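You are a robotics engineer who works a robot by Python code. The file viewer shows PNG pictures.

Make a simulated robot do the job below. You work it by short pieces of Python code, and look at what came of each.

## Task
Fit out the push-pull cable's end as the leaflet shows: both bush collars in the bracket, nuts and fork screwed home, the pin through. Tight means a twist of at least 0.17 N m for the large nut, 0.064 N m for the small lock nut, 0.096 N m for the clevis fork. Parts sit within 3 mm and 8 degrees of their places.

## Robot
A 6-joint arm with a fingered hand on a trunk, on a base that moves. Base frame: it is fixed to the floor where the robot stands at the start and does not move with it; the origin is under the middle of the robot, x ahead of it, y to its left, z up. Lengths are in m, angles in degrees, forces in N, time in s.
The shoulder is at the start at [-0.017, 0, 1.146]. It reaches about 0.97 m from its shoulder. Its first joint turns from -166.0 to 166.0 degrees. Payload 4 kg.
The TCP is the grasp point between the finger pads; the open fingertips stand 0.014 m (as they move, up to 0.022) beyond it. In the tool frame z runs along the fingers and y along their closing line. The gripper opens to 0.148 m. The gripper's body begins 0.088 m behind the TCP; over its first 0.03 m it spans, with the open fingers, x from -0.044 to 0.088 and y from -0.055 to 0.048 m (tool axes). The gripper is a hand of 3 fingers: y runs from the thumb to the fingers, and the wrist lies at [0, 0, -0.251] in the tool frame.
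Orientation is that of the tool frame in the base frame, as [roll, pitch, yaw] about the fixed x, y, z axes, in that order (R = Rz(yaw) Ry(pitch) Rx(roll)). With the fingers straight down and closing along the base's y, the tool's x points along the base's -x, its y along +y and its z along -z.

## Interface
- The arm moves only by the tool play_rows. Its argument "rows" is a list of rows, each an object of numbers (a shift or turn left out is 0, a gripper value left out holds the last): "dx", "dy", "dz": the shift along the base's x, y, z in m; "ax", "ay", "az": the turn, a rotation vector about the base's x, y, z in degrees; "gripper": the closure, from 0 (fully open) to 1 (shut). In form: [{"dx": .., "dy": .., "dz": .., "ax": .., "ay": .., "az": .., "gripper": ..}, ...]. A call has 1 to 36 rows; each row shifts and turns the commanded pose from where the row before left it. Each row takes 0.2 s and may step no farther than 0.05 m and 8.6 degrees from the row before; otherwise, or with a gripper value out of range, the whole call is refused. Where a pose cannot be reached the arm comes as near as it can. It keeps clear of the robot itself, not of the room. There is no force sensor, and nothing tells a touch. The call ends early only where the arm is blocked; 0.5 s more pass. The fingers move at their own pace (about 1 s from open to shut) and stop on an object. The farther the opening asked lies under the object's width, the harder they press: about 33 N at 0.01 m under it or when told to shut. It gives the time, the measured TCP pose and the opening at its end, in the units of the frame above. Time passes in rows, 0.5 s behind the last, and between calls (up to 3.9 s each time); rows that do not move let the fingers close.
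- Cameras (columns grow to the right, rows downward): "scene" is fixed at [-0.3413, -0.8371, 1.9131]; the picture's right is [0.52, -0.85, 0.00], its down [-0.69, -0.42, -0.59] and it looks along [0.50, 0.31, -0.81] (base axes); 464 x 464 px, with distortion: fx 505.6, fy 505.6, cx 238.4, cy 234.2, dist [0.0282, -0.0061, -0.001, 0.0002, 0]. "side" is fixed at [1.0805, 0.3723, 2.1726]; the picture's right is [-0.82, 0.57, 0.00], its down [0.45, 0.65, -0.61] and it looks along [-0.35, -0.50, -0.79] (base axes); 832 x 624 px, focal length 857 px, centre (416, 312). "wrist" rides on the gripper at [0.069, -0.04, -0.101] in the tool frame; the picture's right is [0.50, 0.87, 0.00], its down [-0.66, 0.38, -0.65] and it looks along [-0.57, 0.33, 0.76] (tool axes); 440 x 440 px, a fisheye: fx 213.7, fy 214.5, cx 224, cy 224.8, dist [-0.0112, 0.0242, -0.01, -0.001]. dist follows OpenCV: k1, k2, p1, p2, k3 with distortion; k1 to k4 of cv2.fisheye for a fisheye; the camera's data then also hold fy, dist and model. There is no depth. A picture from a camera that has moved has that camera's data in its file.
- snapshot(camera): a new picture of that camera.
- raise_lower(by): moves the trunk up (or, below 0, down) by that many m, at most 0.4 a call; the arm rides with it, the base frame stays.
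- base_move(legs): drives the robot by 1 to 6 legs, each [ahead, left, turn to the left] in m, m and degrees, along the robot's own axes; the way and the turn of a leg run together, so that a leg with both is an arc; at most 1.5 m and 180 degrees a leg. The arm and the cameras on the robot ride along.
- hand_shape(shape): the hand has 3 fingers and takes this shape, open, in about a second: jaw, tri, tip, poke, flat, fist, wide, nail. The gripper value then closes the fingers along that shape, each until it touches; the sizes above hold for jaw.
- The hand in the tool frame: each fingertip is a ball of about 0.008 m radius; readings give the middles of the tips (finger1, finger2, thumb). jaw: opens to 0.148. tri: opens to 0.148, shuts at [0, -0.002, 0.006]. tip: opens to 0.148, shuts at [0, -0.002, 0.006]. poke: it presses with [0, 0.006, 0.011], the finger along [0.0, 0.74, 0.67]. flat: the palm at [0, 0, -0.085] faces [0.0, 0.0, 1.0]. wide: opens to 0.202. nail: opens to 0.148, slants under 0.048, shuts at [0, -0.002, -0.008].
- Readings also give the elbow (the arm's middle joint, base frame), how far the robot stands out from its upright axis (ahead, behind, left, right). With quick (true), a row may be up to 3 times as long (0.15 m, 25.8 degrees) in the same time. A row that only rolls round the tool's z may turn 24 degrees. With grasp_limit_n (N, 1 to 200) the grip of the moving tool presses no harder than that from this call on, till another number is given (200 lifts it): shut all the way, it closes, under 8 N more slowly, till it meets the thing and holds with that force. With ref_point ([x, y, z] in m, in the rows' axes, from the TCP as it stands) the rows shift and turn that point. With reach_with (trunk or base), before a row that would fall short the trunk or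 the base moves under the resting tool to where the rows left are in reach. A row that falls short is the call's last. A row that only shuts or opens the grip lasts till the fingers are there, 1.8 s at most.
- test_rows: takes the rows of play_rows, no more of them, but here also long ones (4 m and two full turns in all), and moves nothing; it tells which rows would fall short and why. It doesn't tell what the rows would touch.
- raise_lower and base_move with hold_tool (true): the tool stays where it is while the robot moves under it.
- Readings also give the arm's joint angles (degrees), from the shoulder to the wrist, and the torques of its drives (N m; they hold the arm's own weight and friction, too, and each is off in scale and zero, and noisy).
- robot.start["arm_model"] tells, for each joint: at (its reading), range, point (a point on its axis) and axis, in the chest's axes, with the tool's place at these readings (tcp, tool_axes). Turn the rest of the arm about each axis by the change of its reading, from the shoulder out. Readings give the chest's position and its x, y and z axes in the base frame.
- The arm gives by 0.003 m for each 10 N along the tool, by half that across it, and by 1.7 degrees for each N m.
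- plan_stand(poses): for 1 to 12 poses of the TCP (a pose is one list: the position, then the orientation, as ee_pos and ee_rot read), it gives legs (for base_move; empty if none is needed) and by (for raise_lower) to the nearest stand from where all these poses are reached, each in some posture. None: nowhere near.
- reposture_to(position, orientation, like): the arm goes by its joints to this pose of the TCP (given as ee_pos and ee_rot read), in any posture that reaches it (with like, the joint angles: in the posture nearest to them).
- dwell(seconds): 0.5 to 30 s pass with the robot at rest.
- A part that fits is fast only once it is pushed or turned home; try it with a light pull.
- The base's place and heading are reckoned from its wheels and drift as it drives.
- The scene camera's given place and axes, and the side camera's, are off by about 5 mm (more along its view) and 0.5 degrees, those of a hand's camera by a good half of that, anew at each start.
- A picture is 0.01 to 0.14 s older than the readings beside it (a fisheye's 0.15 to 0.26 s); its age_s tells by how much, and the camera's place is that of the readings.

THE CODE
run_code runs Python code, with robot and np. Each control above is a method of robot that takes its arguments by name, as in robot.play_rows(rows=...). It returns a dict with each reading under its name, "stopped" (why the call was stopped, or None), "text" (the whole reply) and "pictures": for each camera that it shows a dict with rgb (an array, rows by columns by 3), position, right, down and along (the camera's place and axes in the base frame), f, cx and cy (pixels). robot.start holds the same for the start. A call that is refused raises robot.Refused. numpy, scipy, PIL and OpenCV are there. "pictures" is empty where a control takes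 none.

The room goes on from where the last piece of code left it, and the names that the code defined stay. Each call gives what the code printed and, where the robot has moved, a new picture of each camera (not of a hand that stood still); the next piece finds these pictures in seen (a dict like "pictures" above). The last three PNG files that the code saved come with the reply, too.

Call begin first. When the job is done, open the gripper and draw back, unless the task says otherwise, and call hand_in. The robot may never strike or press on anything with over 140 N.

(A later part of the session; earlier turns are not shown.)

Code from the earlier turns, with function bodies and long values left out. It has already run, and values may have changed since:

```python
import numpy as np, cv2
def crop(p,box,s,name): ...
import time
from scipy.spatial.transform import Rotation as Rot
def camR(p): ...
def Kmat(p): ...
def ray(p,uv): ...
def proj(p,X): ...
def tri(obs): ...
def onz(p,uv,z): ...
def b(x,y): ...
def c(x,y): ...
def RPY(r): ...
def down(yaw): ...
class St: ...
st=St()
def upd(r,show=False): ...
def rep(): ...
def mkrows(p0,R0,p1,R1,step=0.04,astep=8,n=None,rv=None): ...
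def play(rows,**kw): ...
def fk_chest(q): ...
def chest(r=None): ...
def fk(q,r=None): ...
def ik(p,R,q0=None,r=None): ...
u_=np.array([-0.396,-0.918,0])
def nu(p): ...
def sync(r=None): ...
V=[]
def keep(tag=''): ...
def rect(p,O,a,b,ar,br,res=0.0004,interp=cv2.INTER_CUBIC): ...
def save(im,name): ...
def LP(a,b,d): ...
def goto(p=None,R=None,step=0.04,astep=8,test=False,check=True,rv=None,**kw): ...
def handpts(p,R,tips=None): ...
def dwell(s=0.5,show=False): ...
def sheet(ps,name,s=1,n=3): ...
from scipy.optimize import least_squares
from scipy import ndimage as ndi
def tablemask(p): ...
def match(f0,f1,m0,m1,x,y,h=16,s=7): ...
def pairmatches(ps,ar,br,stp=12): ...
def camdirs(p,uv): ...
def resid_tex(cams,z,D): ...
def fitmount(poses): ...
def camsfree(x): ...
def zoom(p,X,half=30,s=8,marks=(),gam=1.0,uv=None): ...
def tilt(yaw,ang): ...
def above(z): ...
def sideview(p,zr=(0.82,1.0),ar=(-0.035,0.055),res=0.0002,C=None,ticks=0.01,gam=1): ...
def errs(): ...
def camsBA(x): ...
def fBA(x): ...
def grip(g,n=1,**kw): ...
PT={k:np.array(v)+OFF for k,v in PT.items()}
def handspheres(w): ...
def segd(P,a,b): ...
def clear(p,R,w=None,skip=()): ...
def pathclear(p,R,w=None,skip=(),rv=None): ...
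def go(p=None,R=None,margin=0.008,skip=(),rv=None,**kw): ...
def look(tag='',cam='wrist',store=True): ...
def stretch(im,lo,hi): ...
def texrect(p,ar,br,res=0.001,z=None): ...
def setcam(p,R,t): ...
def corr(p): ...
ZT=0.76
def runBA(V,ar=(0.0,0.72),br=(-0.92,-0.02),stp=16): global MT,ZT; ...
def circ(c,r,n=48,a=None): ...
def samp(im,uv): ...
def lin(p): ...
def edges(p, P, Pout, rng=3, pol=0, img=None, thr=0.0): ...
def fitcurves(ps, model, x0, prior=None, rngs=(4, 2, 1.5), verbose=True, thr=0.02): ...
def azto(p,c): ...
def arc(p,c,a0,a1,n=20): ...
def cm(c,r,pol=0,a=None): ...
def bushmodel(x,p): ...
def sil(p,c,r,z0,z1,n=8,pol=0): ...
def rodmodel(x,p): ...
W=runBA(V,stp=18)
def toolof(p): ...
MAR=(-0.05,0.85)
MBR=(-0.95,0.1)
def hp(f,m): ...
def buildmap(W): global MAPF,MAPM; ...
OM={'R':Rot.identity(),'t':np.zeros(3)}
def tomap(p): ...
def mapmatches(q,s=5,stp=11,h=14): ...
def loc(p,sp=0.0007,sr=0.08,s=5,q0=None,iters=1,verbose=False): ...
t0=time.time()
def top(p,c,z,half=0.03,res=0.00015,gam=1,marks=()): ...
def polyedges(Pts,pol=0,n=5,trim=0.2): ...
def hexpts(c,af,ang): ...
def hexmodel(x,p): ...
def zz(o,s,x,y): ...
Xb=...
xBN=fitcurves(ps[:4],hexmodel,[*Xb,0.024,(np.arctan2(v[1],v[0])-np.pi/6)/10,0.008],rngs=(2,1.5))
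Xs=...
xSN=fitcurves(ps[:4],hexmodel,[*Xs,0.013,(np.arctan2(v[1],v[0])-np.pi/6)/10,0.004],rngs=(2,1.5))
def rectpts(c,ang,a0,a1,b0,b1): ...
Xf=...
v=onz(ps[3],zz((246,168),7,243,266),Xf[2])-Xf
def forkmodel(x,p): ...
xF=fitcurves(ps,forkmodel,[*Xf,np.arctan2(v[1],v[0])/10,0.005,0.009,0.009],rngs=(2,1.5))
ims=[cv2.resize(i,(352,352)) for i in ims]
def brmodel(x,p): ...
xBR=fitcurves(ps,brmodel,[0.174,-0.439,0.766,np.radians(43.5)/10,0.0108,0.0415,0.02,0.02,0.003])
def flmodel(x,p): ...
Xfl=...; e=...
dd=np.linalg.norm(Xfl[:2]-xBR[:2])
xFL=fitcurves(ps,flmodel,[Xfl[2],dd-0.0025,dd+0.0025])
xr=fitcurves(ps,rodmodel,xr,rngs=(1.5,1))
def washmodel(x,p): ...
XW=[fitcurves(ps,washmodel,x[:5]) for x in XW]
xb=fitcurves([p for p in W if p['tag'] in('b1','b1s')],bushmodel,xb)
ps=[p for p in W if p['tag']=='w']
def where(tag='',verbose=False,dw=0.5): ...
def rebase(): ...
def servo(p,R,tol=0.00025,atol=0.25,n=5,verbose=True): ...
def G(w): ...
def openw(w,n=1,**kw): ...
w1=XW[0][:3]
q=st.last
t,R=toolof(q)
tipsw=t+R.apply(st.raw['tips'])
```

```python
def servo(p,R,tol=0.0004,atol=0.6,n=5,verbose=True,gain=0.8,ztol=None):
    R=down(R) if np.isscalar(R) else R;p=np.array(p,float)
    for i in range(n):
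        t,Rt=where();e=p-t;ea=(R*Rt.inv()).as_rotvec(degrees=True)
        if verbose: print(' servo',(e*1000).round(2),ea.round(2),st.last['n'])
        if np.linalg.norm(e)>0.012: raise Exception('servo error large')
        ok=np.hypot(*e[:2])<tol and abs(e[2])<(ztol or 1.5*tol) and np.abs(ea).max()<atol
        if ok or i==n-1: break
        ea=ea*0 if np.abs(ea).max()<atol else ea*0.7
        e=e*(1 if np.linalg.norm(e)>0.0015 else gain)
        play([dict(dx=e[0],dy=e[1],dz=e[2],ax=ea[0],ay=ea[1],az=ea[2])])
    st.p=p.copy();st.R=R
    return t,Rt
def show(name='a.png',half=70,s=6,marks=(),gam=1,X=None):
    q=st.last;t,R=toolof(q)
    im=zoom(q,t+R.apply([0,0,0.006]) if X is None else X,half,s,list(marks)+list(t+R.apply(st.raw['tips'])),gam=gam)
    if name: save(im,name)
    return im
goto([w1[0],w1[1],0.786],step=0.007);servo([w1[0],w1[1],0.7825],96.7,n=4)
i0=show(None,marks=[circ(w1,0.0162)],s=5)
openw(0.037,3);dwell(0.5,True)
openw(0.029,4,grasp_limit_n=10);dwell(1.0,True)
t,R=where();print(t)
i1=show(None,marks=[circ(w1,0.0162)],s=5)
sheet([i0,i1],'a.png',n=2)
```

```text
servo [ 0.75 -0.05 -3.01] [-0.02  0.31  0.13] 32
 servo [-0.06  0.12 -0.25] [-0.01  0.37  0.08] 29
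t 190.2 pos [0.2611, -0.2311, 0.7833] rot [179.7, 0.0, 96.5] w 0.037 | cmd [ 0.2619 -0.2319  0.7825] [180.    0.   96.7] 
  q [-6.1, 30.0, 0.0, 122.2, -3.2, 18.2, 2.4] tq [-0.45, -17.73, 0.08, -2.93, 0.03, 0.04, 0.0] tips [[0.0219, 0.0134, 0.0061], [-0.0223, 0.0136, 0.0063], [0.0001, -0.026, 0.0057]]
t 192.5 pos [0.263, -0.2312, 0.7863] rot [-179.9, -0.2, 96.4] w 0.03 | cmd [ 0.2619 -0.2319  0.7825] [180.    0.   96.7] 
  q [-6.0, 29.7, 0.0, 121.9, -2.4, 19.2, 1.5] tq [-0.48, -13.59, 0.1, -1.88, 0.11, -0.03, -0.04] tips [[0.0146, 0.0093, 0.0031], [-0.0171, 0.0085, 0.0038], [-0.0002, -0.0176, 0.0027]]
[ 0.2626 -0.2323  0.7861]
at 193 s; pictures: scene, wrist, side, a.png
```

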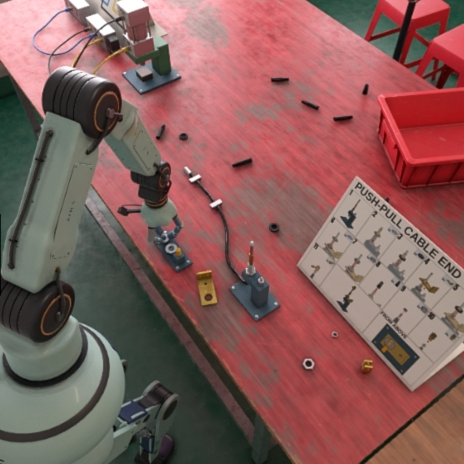

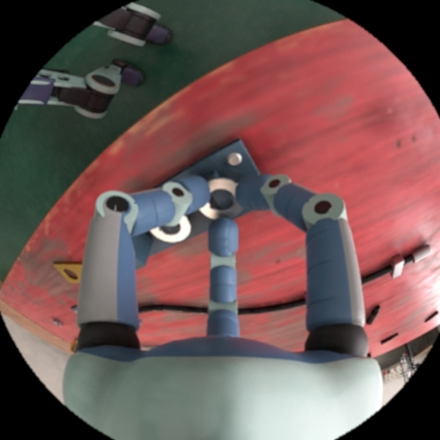

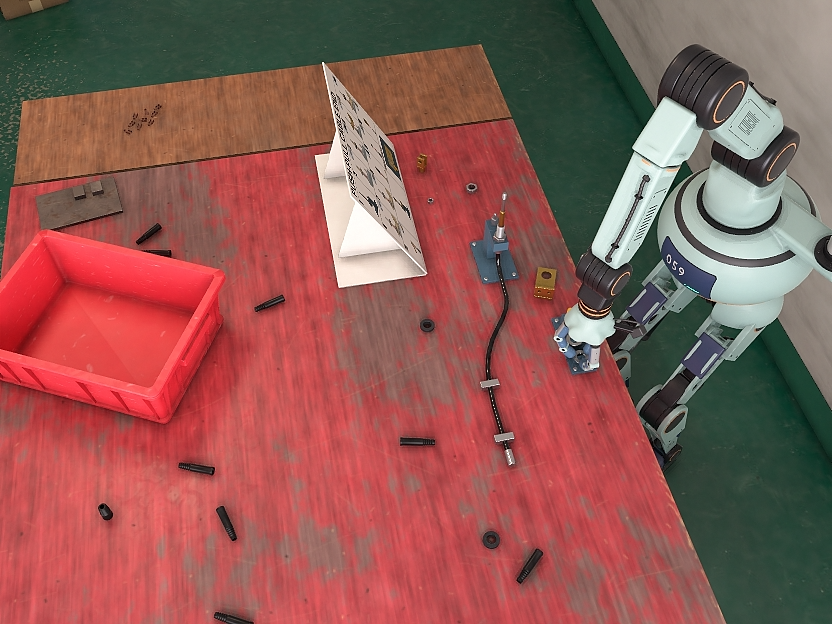

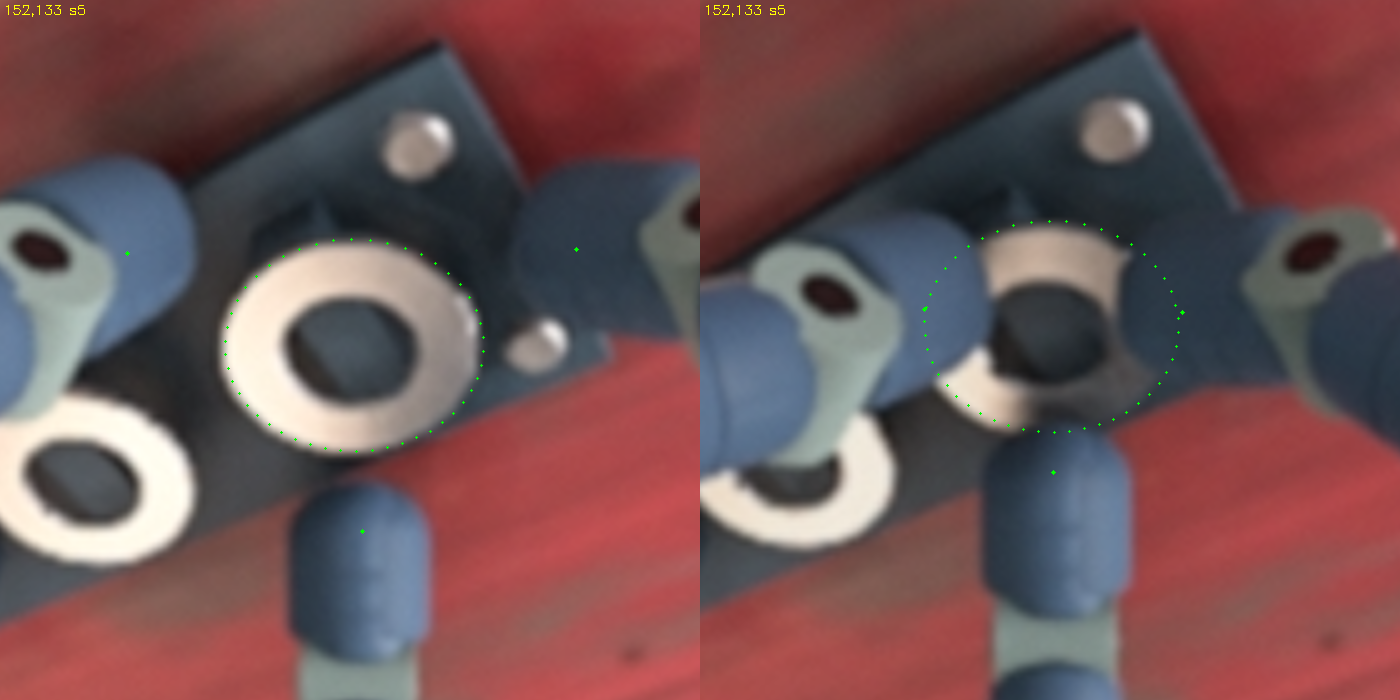

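```python
openw(0.046,3);dwell(0.8,True)
goto([w1[0],w1[1],0.83],step=0.015)
t,R=where();print(t);show('a.png',marks=[circ(w1,0.0162)],X=w1)
go([0.33,-0.31,0.83],96.7);go([0.33,-0.31,0.79]);servo([0.33,-0.31,0.782],96.7,n=2)
for i in range(11):
    play([dict(dz=-0.001)]);t,R=where()
    print(round(st.p[2],4),t.round(4),st.r['ee_pos'][2],st.r['joint torques'][1],st.r['joint torques'][3],np.array(st.r['fingertips'])[:,2],st.last['n'])
goto([0.33,-0.31,0.80],step=0.01)
```

```text
t 195.2 pos [0.262, -0.2317, 0.783] rot [-179.9, -0.2, 96.4] w 0.0453 | cmd [ 0.2619 -0.2319  0.7825] [180.    0.   96.7] 
  q [-6.0, 30.1, 0.0, 121.9, -2.6, 18.6, 1.7] tq [-0.28, -17.8, 0.08, -2.89, 0.04, 0.06, 0.01] tips [[0.0272, 0.0149, 0.0062], [-0.0268, 0.0151, 0.0058], [0.0009, -0.0311, 0.0066]]
[ 0.262  -0.2314  0.8294]
 servo [-0.38 -1.23 -8.66] [-0.13 -0.05  0.15] 32
 servo [ 0.41  0.17 -0.82] [-0.1   0.    0.29] 25
0.781 [ 0.3296 -0.3102  0.7819] 0.7814 -20.04 -3.65 [0.0062 0.0058 0.0066] 24
0.78 [ 0.3296 -0.3101  0.781 ] 0.7806 -20.1 -3.63 [0.0062 0.0058 0.0066] 21
0.779 [ 0.3296 -0.3102  0.7794] 0.7789 -20.14 -3.61 [0.0062 0.0058 0.0066] 24
0.778 [ 0.3296 -0.3102  0.7782] 0.7791 -20.07 -3.64 [0.0062 0.0058 0.0066] 22
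0.777 [ 0.3287 -0.3106  0.7773] 0.7782 -20.04 -3.76 [0.0062 0.0058 0.0066] 23
0.776 [ 0.3297 -0.3103  0.776 ] 0.7755 -20.18 -3.63 [0.0062 0.0058 0.0066] 23
0.775 [ 0.3301 -0.3112  0.7753] 0.7755 -20.11 -3.73 [0.0062 0.0058 0.0066] 22
0.774 [ 0.33   -0.3106  0.775 ] 0.7734 -18.56 -3.07 [0.0062 0.0053 0.0066] 23
0.773 [ 0.3301 -0.3106  0.7748] 0.7732 -18.15 -2.41 [0.0044 0.0065 0.0048] 23
0.772 [ 0.3302 -0.3106  0.775 ] 0.7734 -16.22 -1.99 [0.0058 0.0065 0.0052] 24
0.771 [ 0.3301 -0.3105  0.7749] 0.7732 -15.39 -1.69 [0.0058 0.0065 0.0052] 22
at 212 s; pictures: scene, wrist, side, a.png
```

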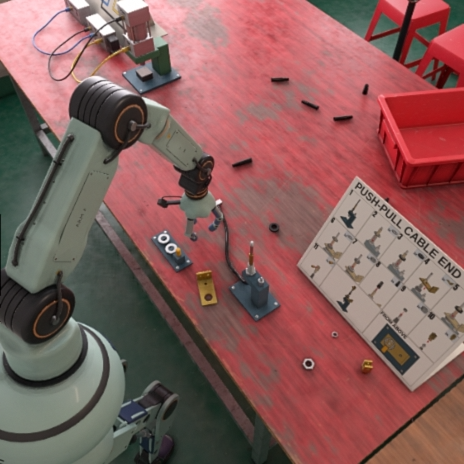

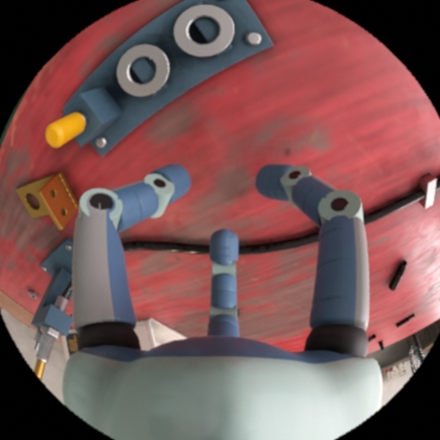

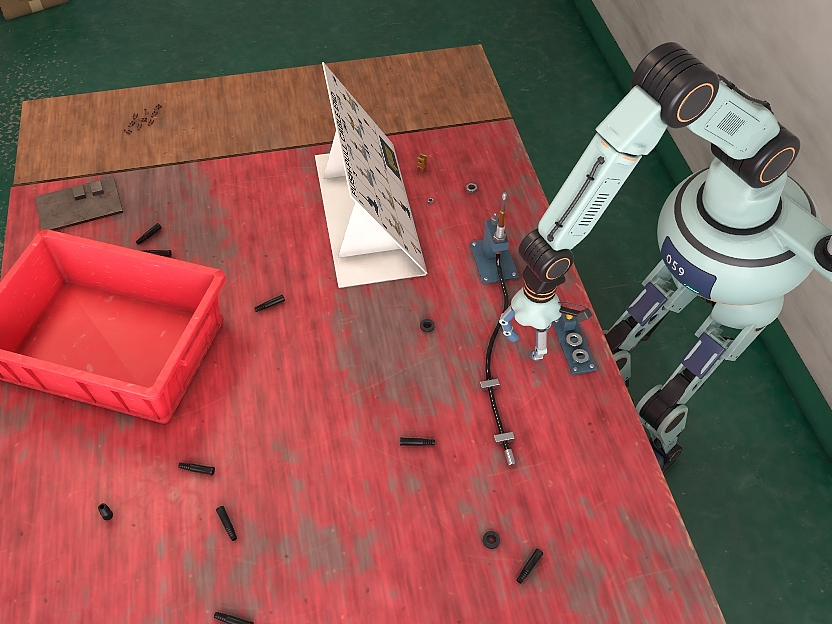

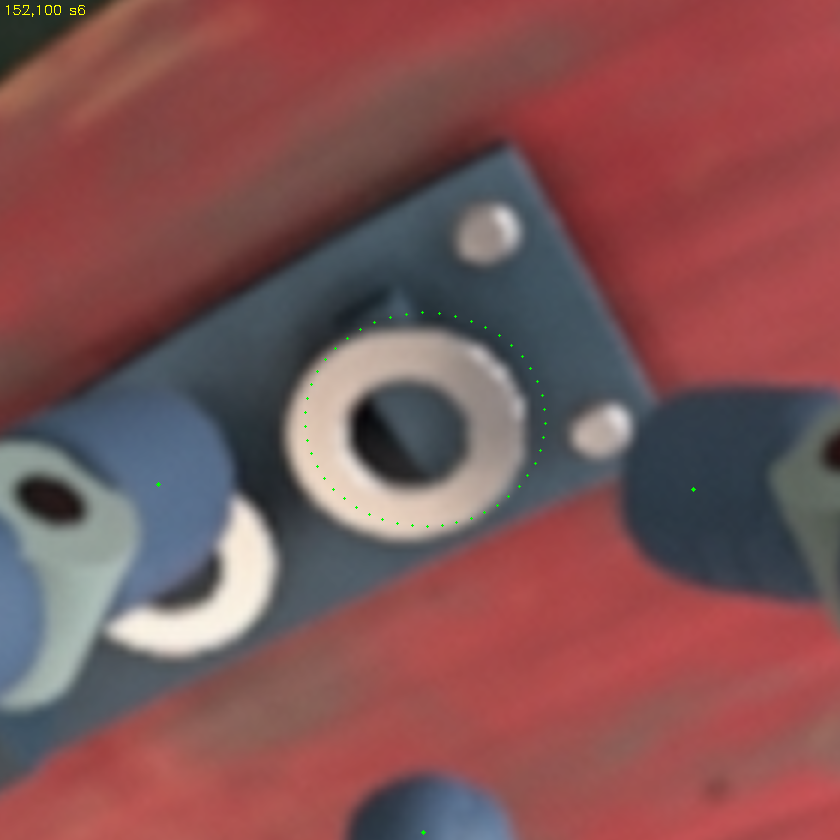

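```python
def tipinfo():
    T=np.array(st.r['fingertips']);return f"w {st.r['grip_width']:.4f} r {(np.hypot(T[:,0],T[:,1])*1000).round(1)} z {(T[:,2]*1000).round(1)}"
go([0.33,-0.33,1.03]);go(above(1.03),96.7);openw(0.035,2);servo(above(1.03),96.7)
goto(above(0.921),step=0.02);servo(above(0.921),96.7)
ims=[]
for lim in (3,5,10,20,200):
    openw(0.022,1,grasp_limit_n=200);dwell(0.5);print('open',tipinfo())
    grip(1.0,grasp_limit_n=lim);print(lim,st.r['time'],tipinfo())
    for k in range(2):
        dwell(1.0);print('   ',tipinfo(),st.r['joint torques'])
    t,R=where();print('   ',((t-above(0.921))*1000).round(1));ims.append(show(None,s=4,half=65))
openw(0.035,1,grasp_limit_n=200);dwell(0.5);print(tipinfo());where();ims.append(show(None,s=4,half=65))
sheet(ims,'a.png')
```

```text
servo [ 0.08  0.35 -0.1 ] [-0.13  0.01  0.2 ] 731
 servo [-0.42 -0.85 -0.87] [-0.08  0.03  0.21] 390
 servo [ 0.37 -0.16  0.12] [-0.14 -0.    0.2 ] 452
open w 0.0216 r [19.1 18.5 18.5] z [5.7 6.  6.3]
3 222.5 w 0.0057 r [11.5 11.5 11.9] z [5.6 6.  6.3]
    w 0.0065 r [11.5 11.5 11.9] z [5.6 6.  6.3] [1.44, -17.01, 0.09, -5.11, -0.01, 0.15, 0.03]
    w 0.0065 r [11.5 11.5 11.9] z [5.6 6.  6.3] [1.28, -17.0, 0.07, -5.09, 0.0, 0.14, 0.02]
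    [-0.2  0.1 -0.3]
open w 0.0210 r [20.2 19.4 18.9] z [5.8 6.  5.7]
5 227.6 w 0.0049 r [11.4 12.2 10.9] z [6.4 5.  6.7]
    w 0.0050 r [11.4 12.2 10.9] z [6.4 5.  6.7] [1.37, -16.76, 0.19, -4.98, 0.01, 0.19, 0.02]
    w 0.0050 r [11.4 12.2 10.9] z [6.4 5.  6.7] [1.37, -16.8, 0.19, -4.93, 0.03, 0.22, 0.02]
    [-0.2  0.2 -0.3]
open w 0.0215 r [19.4 19.6 19.6] z [6.  6.1 6.1]
10 232.7 w 0.0048 r [11.3 11.2 10.4] z [6.2 5.  5.8]
    w 0.0049 r [11.3 11.2 10.4] z [6.2 5.  5.8] [1.27, -17.47, 0.18, -5.38, 0.07, 0.1, 0.01]
    w 0.0049 r [11.3 11.2 10.4] z [6.2 5.  5.8] [1.17, -17.51, 0.01, -5.42, 0.06, 0.08, 0.01]
    [-0.3  0.1 -0.6]
open w 0.0220 r [19.2 18.9 19.1] z [5.8 6.2 6.3]
20 237.8 w 0.0039 r [10.2 11.2  9.7] z [6.1 5.3 6.2]
    w 0.0034 r [10.2  9.8  9.7] z [6.1 5.6 6.2] [0.67, -17.68, 0.17, -5.74, 0.31, -0.09, 0.04]
    w 0.0034 r [10.2  9.8  9.7] z [6.1 5.6 6.2] [0.58, -17.7, 0.07, -5.77, 0.33, -0.11, 0.04]
    [-0.7  0.  -0.6]
open w 0.0230 r [19.5 19.  18.7] z [6.  6.4 5.8]
200 243.2 w 0.0052 r [11.  10.3  9.8] z [6.  6.2 6.7]
    w 0.0052 r [11.  10.3  9.8] z [6.  6.2 6.7] [1.14, -17.82, 0.22, -5.75, 0.08, 0.05, 0.05]
    w 0.0052 r [11.  10.3  9.8] z [6.  6.2 6.7] [1.2, -18.06, 0.1, -5.64, 0.09, 0.03, 0.03]
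    [-0.4  0.1 -0.9]
w 0.0360 r [26.  25.1 26. ] z [6.1 5.9 5.9]
at 248 s; pictures: scene, wrist, side, a.png
```

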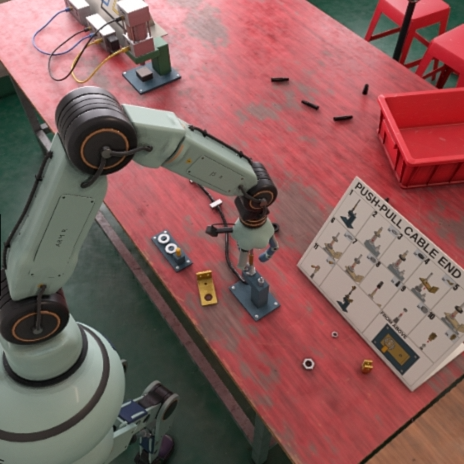

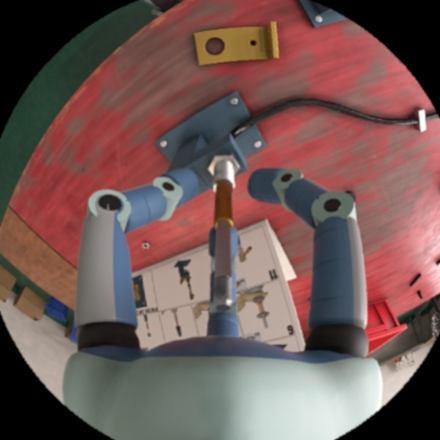

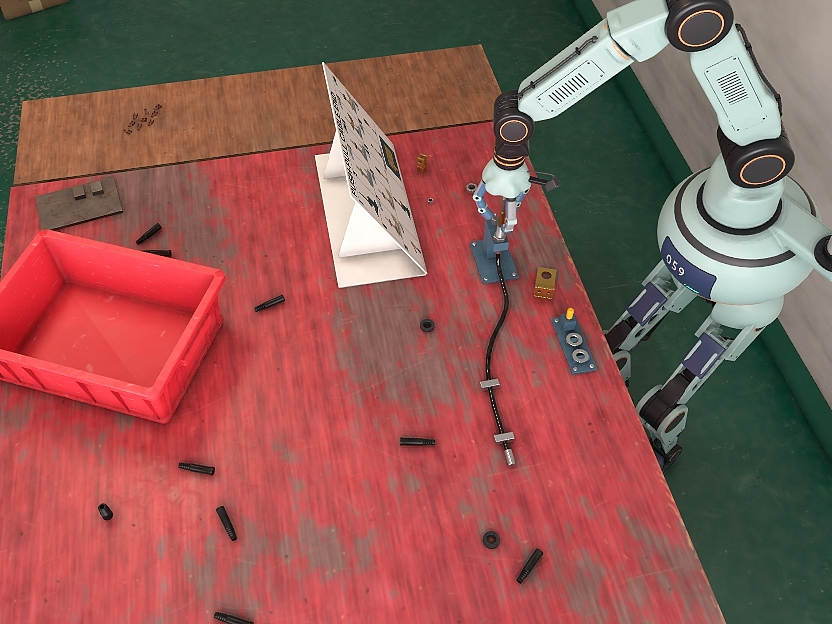

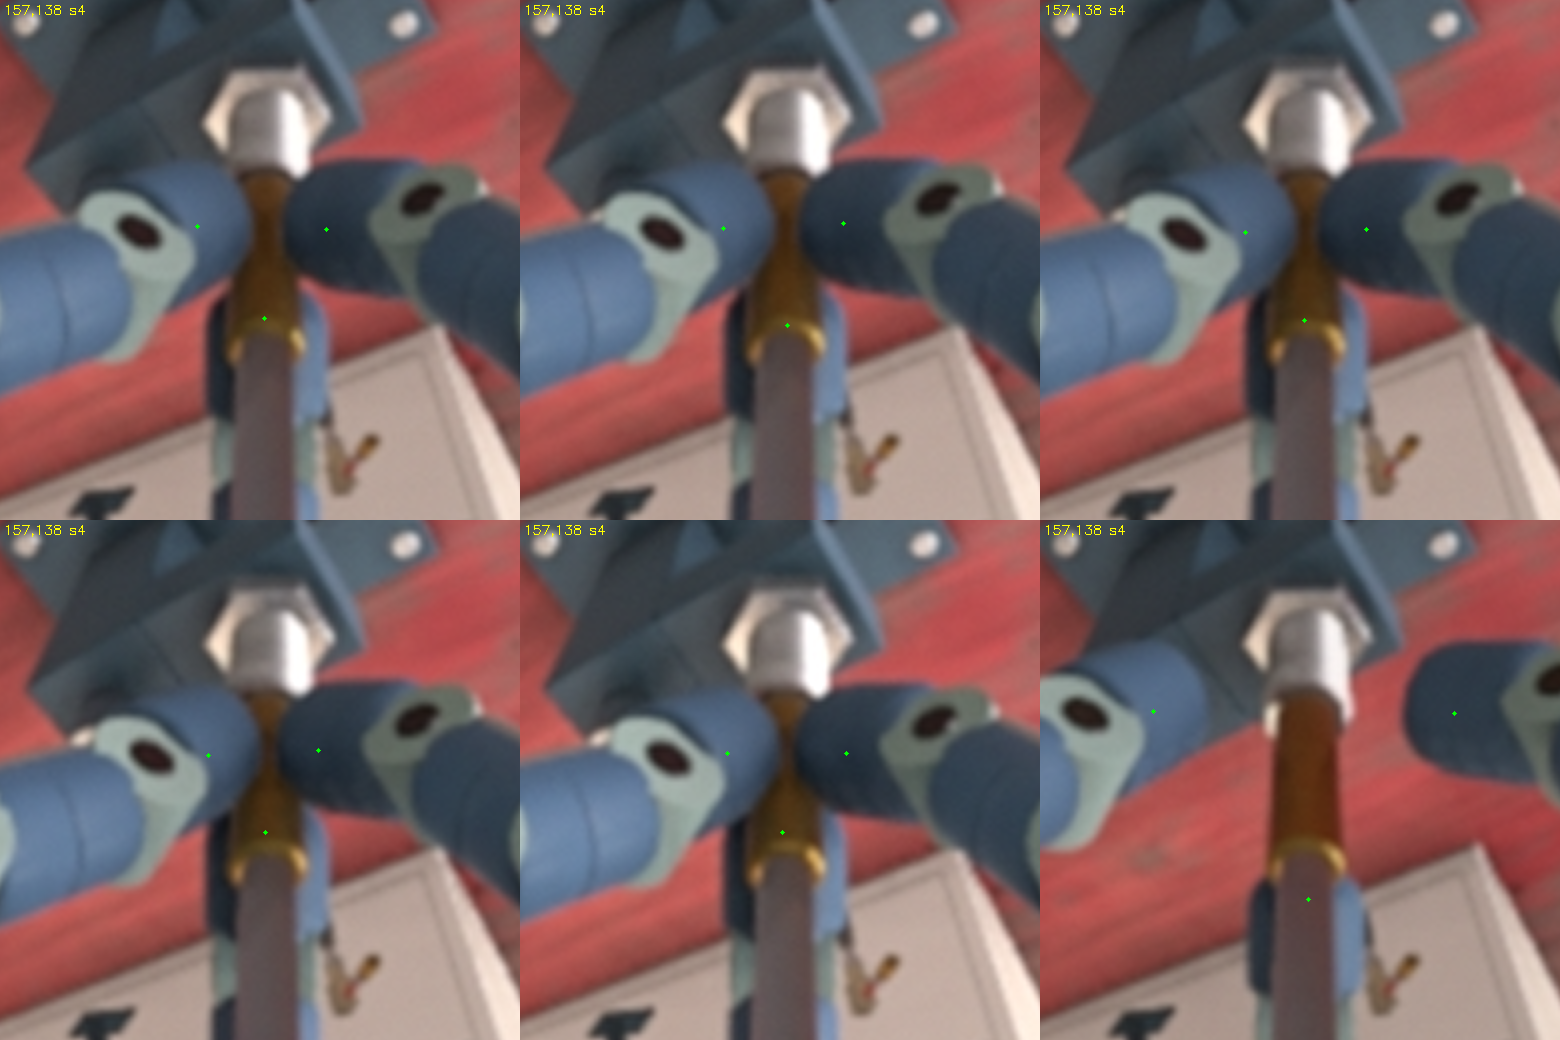

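```python
goto(above(1.03),step=0.025);go([0.33,-0.31,1.03]);go([0.33,-0.31,0.83])
upd(robot.hand_shape(shape='nail'));ims=[]
for w in (0.06,0.048,0.042,0.03,0.015):
    openw(w,1);print(w,tipinfo());dwell(1.0);print('   ',tipinfo());where();ims.append(show(None,s=3,half=95))
sheet(ims,'a.png');openw(0.044,1)
```

```text
pos err [-0.0033  0.0013 -0.0028]
0.06 w 0.0601 r [36.9 38.6 38.2] z [-0.3 -1.  -1.8]
    w 0.0601 r [36.9 38.6 38.2] z [-0.3 -1.  -1.8]
0.048 w 0.0484 r [32.4 32.  32.2] z [-7.7 -7.8 -8.3]
    w 0.0485 r [32.4 32.  32.2] z [-7.7 -7.8 -8.3]
0.042 w 0.0408 r [27.9 28.1 29.1] z [-9.4 -9.6 -8.3]
    w 0.0411 r [28.8 29.1 29.1] z [-7.6 -7.9 -8.3]
0.03 w 0.0274 r [18.4 19.  20.3] z [-10.1  -9.8  -9.5]
    w 0.0283 r [22.5 22.5 21.2] z [-8.4 -7.7 -7.1]
0.015 w 0.0154 r [13.3 15.2 15.7] z [-9.6 -8.3 -9. ]
    w 0.0149 r [15.3 17.3 14.8] z [-8.5 -7.6 -8. ]
at 268 s; pictures: scene, wrist, side, a.png
```

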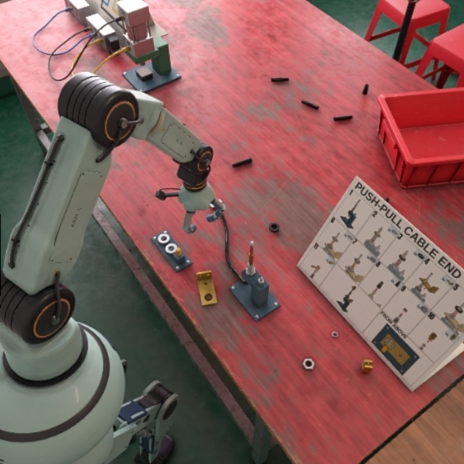

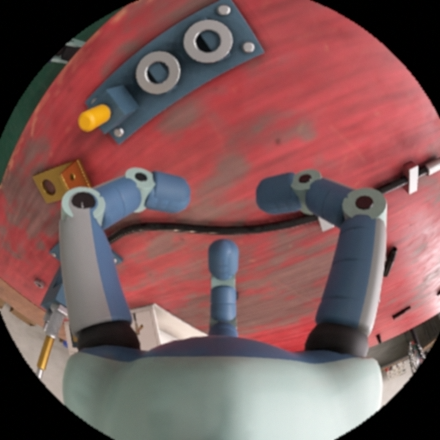

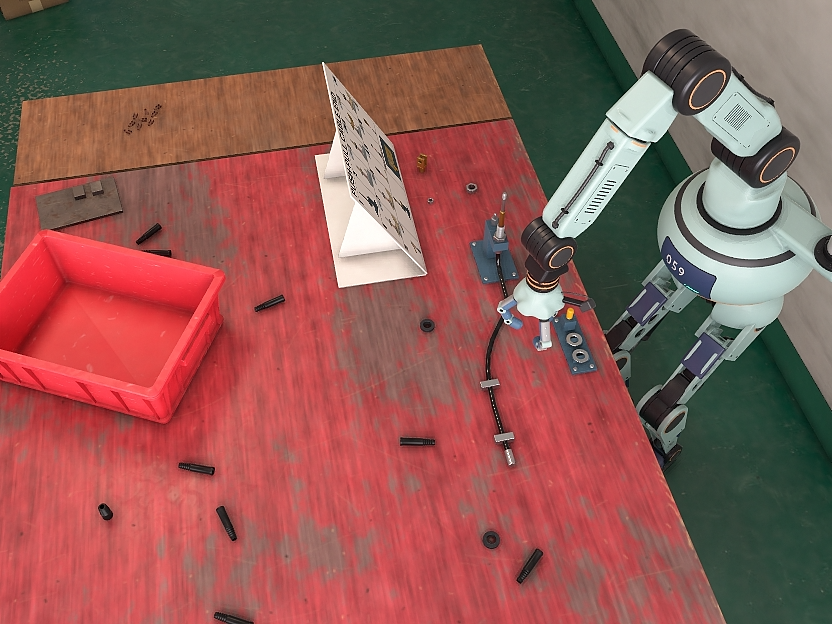

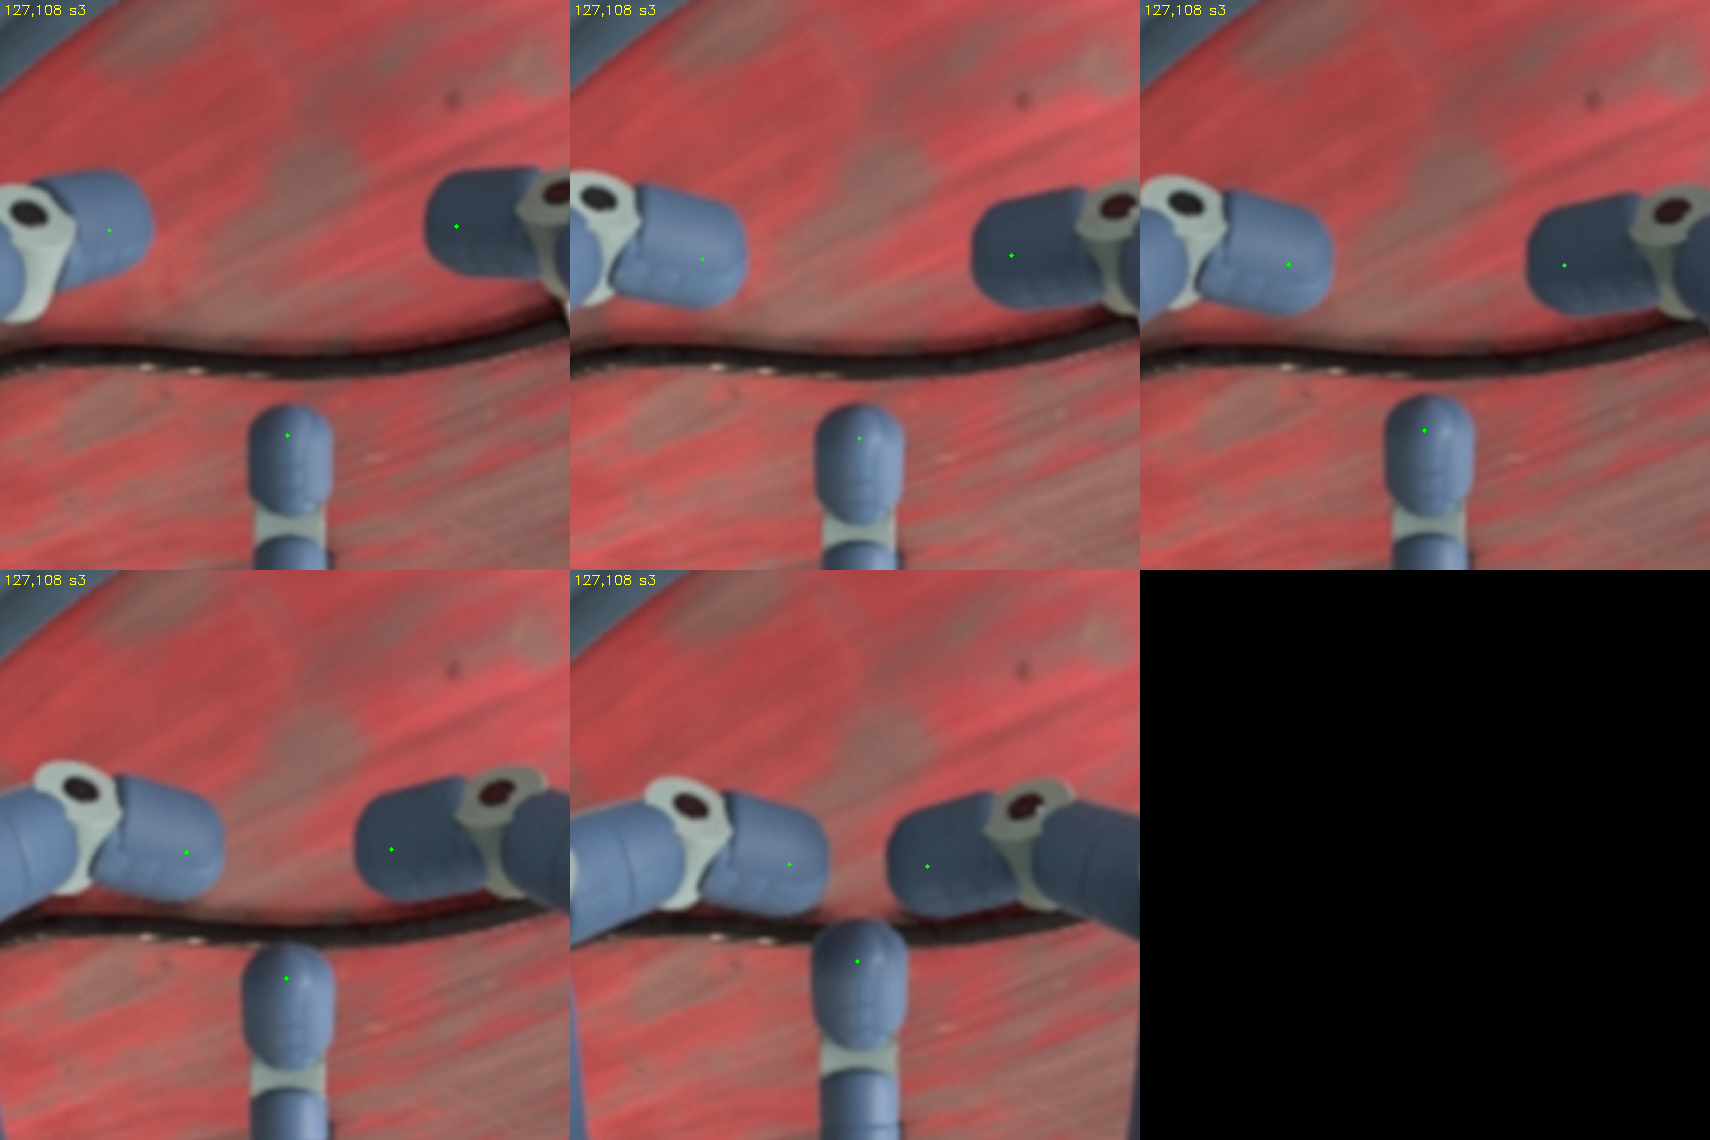

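```python
go([0.33,-0.30,0.85]);upd(robot.hand_shape(shape='tri'));openw(0.046,1);dwell(1.0)
go([w1[0],w1[1],0.85]);go([w1[0],w1[1],0.81]);where()
def fitwasher(q,c,fixz=True,verbose=True):
    return fitcurves([q],washmodel,[*c,0.0162,0.0084],prior=[0.02,0.02,0.00005 if fixz else 0.003,0.0002,0.0002],rngs=(6,2,1.5),verbose=verbose)
x=fitwasher(st.last,w1+0.003*u_);w1=x[:3]
i0=show(None,marks=[m[0] for m in washmodel(x,st.last)],s=5,X=w1)
goto([w1[0],w1[1],0.786],step=0.008);servo([w1[0],w1[1],0.784],96.7,n=4)
def tq(n=4):
    T=[st.r['joint torques']]
    for i in range(n-1): dwell(0.5);T.append(st.r['joint torques'])
    return np.mean(T,0)
for i in range(7):
    play([dict(dz=-0.0005)]);t,R=where();print(round(st.p[2],4),t.round(4),tq(2).round(2))
i1=show(None,marks=[circ(w1,0.0162)],s=5)
sheet([i0,i1],'a.png',n=2)
```

```text
fit [ 0.2609 -0.235   0.7771  0.0162  0.0085] med 0.17 n 65
 servo [ 0.54  0.91 -0.55] [-0.1   0.06  0.18] 29
 servo [-0.19  0.65 -0.58] [-0.08  0.03  0.09] 30
 servo [ 0.15 -0.47 -0.75] [-0.15 -0.05  0.1 ] 32
 servo [ 0.14 -0.52  0.19] [-0.11 -0.08  0.09] 30
0.7835 [ 0.2608 -0.2346  0.7838] [ -0.36 -17.9    0.05  -2.88   0.02   0.04   0.02]
0.783 [ 0.2605 -0.236   0.7825] [ -0.29 -17.77   0.06  -2.84   0.02   0.06   0.02]
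0.7825 [ 0.2605 -0.236   0.7825] [ -0.15 -17.84   0.22  -2.78   0.02   0.05   0.01]
0.782 [ 0.2605 -0.2359  0.7817] [ -0.22 -17.84   0.11  -2.76   0.01   0.05   0.02]
0.7815 [ 0.2604 -0.2359  0.7817] [ -0.28 -17.76   0.12  -2.82   0.04   0.04   0.02]
0.781 [ 0.2613 -0.2355  0.7817] [ -0.2  -17.78   0.14  -2.8    0.01   0.04   0.02]
0.7805 [ 0.2612 -0.2353  0.7809] [ -0.26 -17.54   0.11  -2.77   0.     0.07   0.03]
at 289 s; pictures: scene, wrist, side, a.png
```

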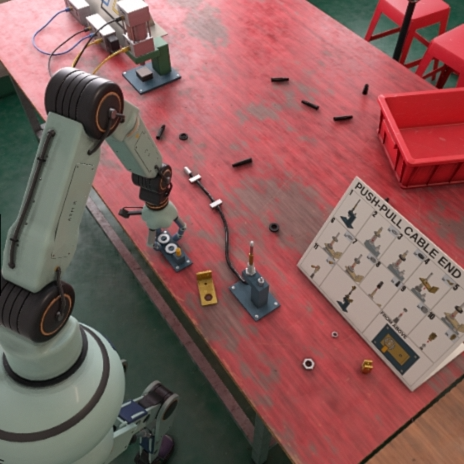

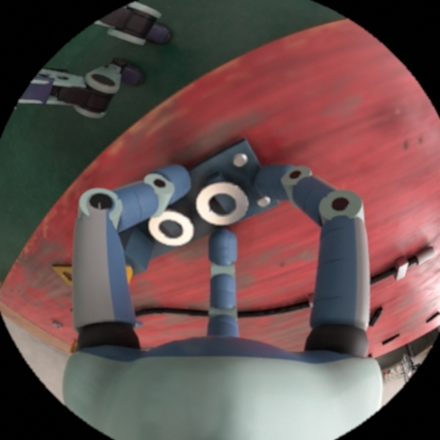

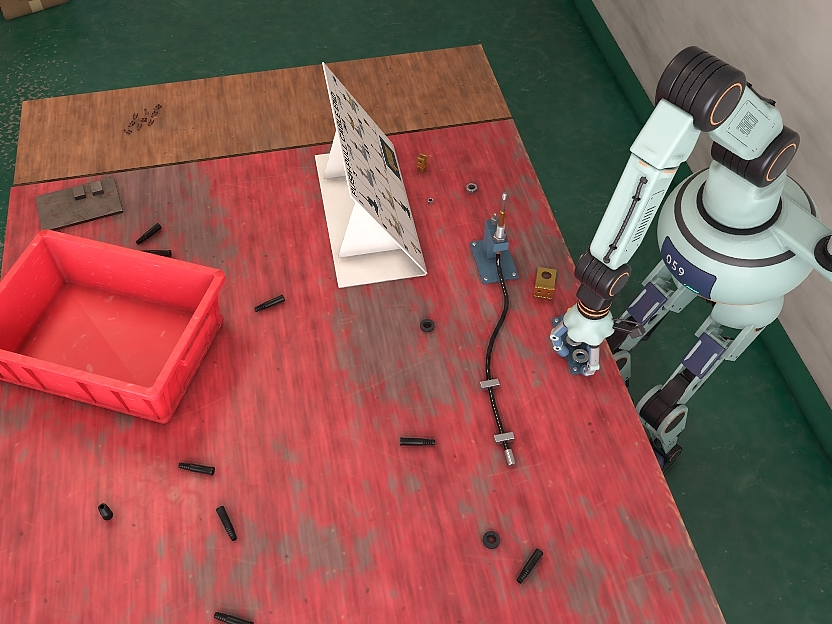

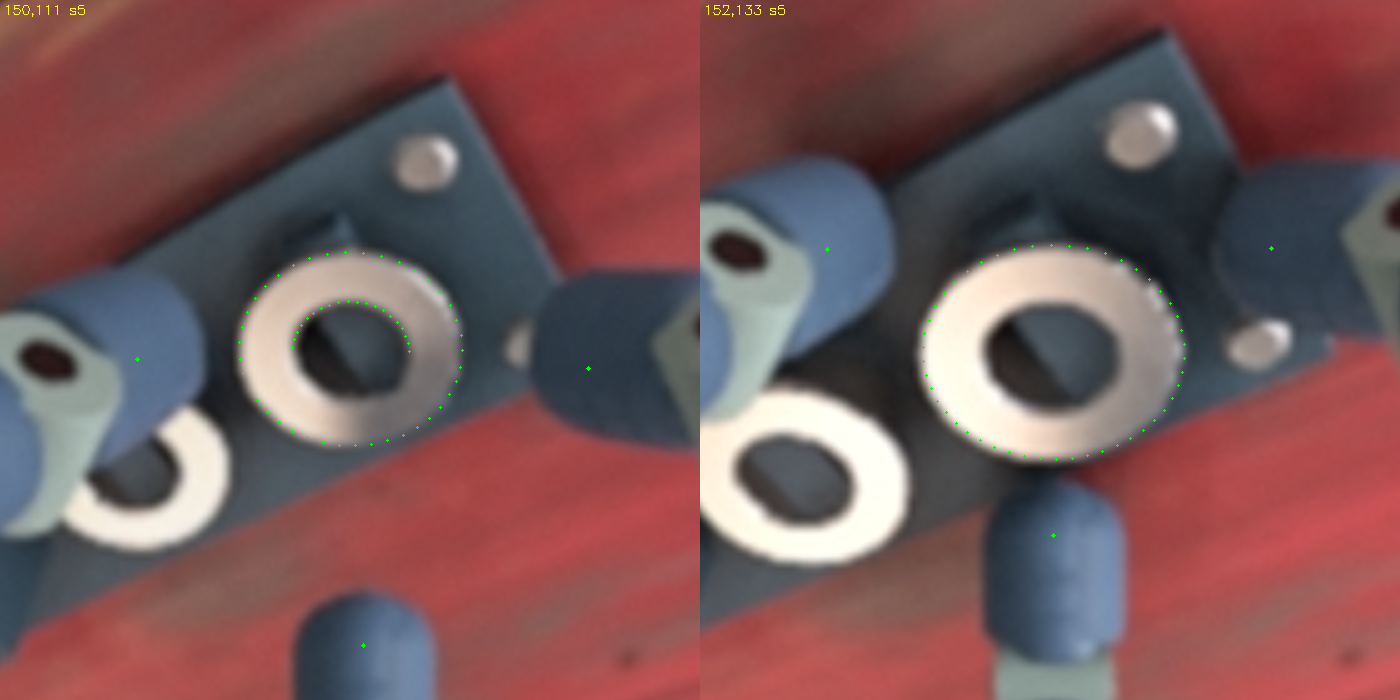

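```python
grip(1.0,grasp_limit_n=4);print(tipinfo());dwell(1.0);print(tipinfo(),tq(2).round(2))
t,R=where();print(t)
show('a.png',marks=[circ(w1,0.0162)],s=6)
```

```text
w 0.0295 r [21.1 22.2 21.7] z [5.9 4.6 6.4]
w 0.0296 r [21.1 22.6 21.7] z [5.9 6.2 6.4] [ -0.34 -17.94   0.14  -2.82   0.02   0.03   0.02]
[ 0.2612 -0.2355  0.7807]
at 292 s; pictures: scene, wrist, side, a.png
```

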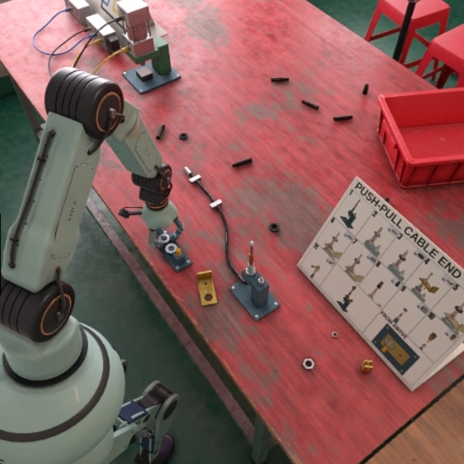

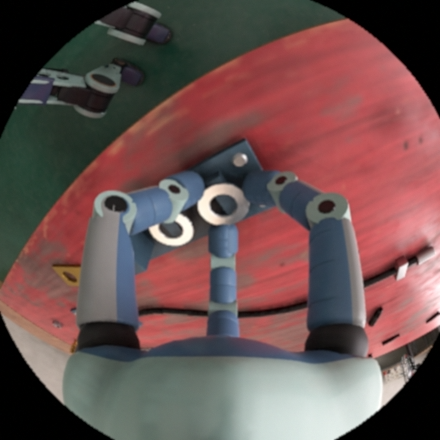

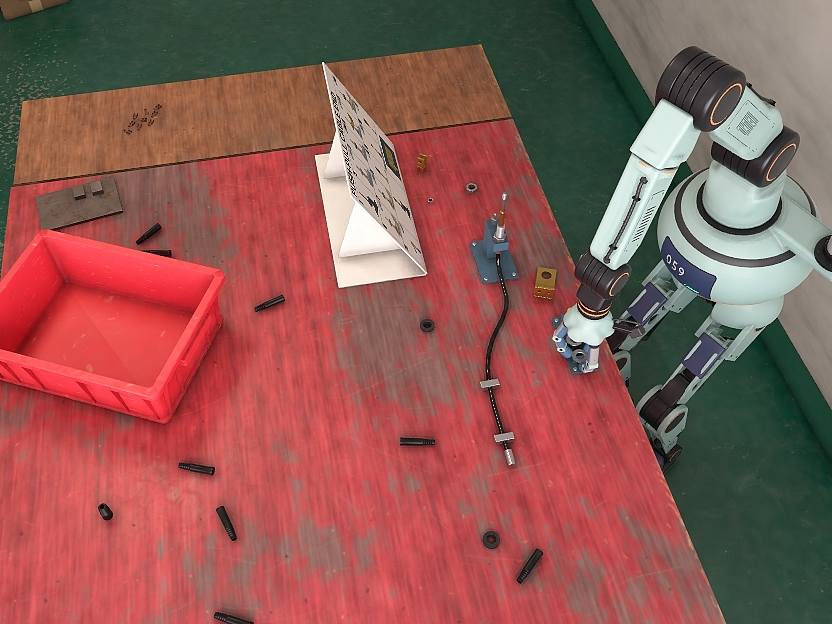

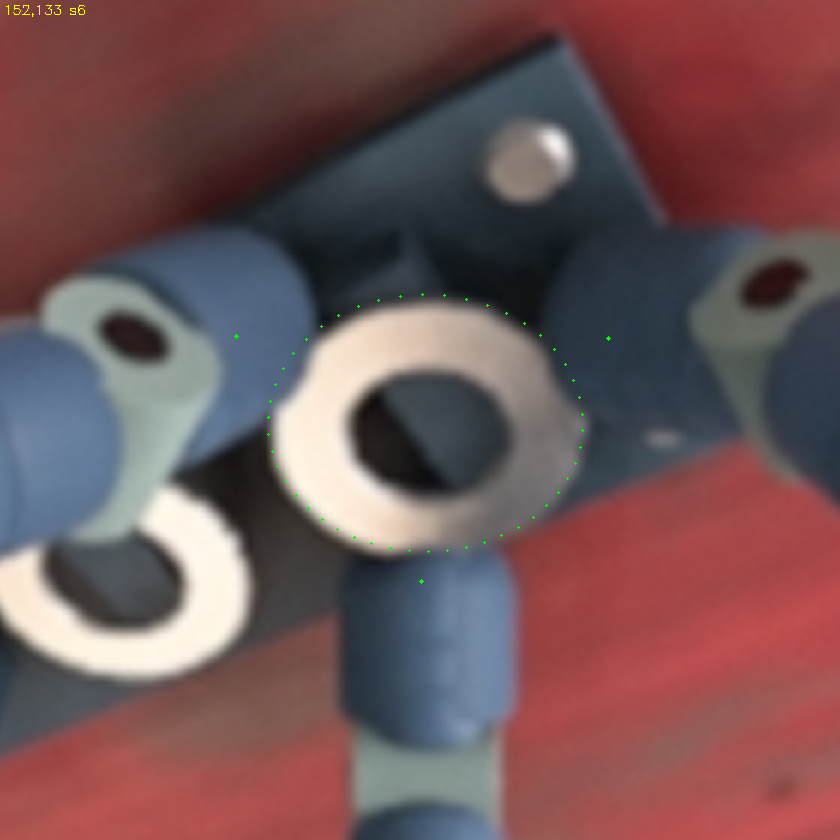

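```python
def ringfit(q,c,ro,ri,pol_o=-1,pol_i=1,rngs=(4,2,1.5),zs=0.00005,verbose=True):
    def md(x,p):
        c=x[:3];return [cm(c,ro,pol_o,arc(p,c,-30,30,8)),cm(c,ro,pol_o,arc(p,c,95,145,8)),cm(c,ro,pol_o,arc(p,c,-145,-95,8)),cm(c,ri,pol_i,arc(p,c,-110,110,24))]
    x=fitcurves([q],md,c,prior=[0.02,0.02,zs],rngs=rngs,verbose=verbose)
    return x,[m[0] for m in md(x,q)]
def intool(X,q=None):
    t,R=toolof(q or st.last);return R.inv().apply(np.array(X)-t)
def fromtool(x,q=None):
    t,R=toolof(q or st.last);return t+R.apply(x)
x,mk=ringfit(st.last,w1,0.0162,0.0084);HW=intool(x);print('in tool',HW*1000)
goto(st.p+[0,0,0.03],step=0.006);where()
x,mk=ringfit(st.last,fromtool(HW),0.0162,0.0084);print('in tool',intool(x)*1000,tipinfo());i0=show(None,marks=mk,s=6,half=50)
go([st.p[0],st.p[1],1.01],step=0.025);go(above(1.01),step=0.025);where()
x,mk=ringfit(st.last,fromtool(HW),0.0162,0.0084);print('in tool',intool(x)*1000,tipinfo());i1=show(None,marks=mk,s=6,half=50)
sheet([i0,i1],'a.png',n=2)
```

```text
fit [ 0.2616 -0.2355  0.7771] med 0.2 n 51
in tool [-0.094   0.4436  3.5434]
fit [ 0.262  -0.2344  0.8069] med 0.3 n 51
in tool [-0.033   0.4595  3.5544] w 0.0296 r [21.1 22.6 21.7] z [5.9 6.2 6.4]
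fit [ 0.2458 -0.5204  1.0059] med 0.4 n 48
in tool [0.2455 0.4632 3.5494] w 0.0296 r [21.1 22.6 21.7] z [5.9 6.2 6.4]
at 300 s; pictures: scene, wrist, side, a.png
```

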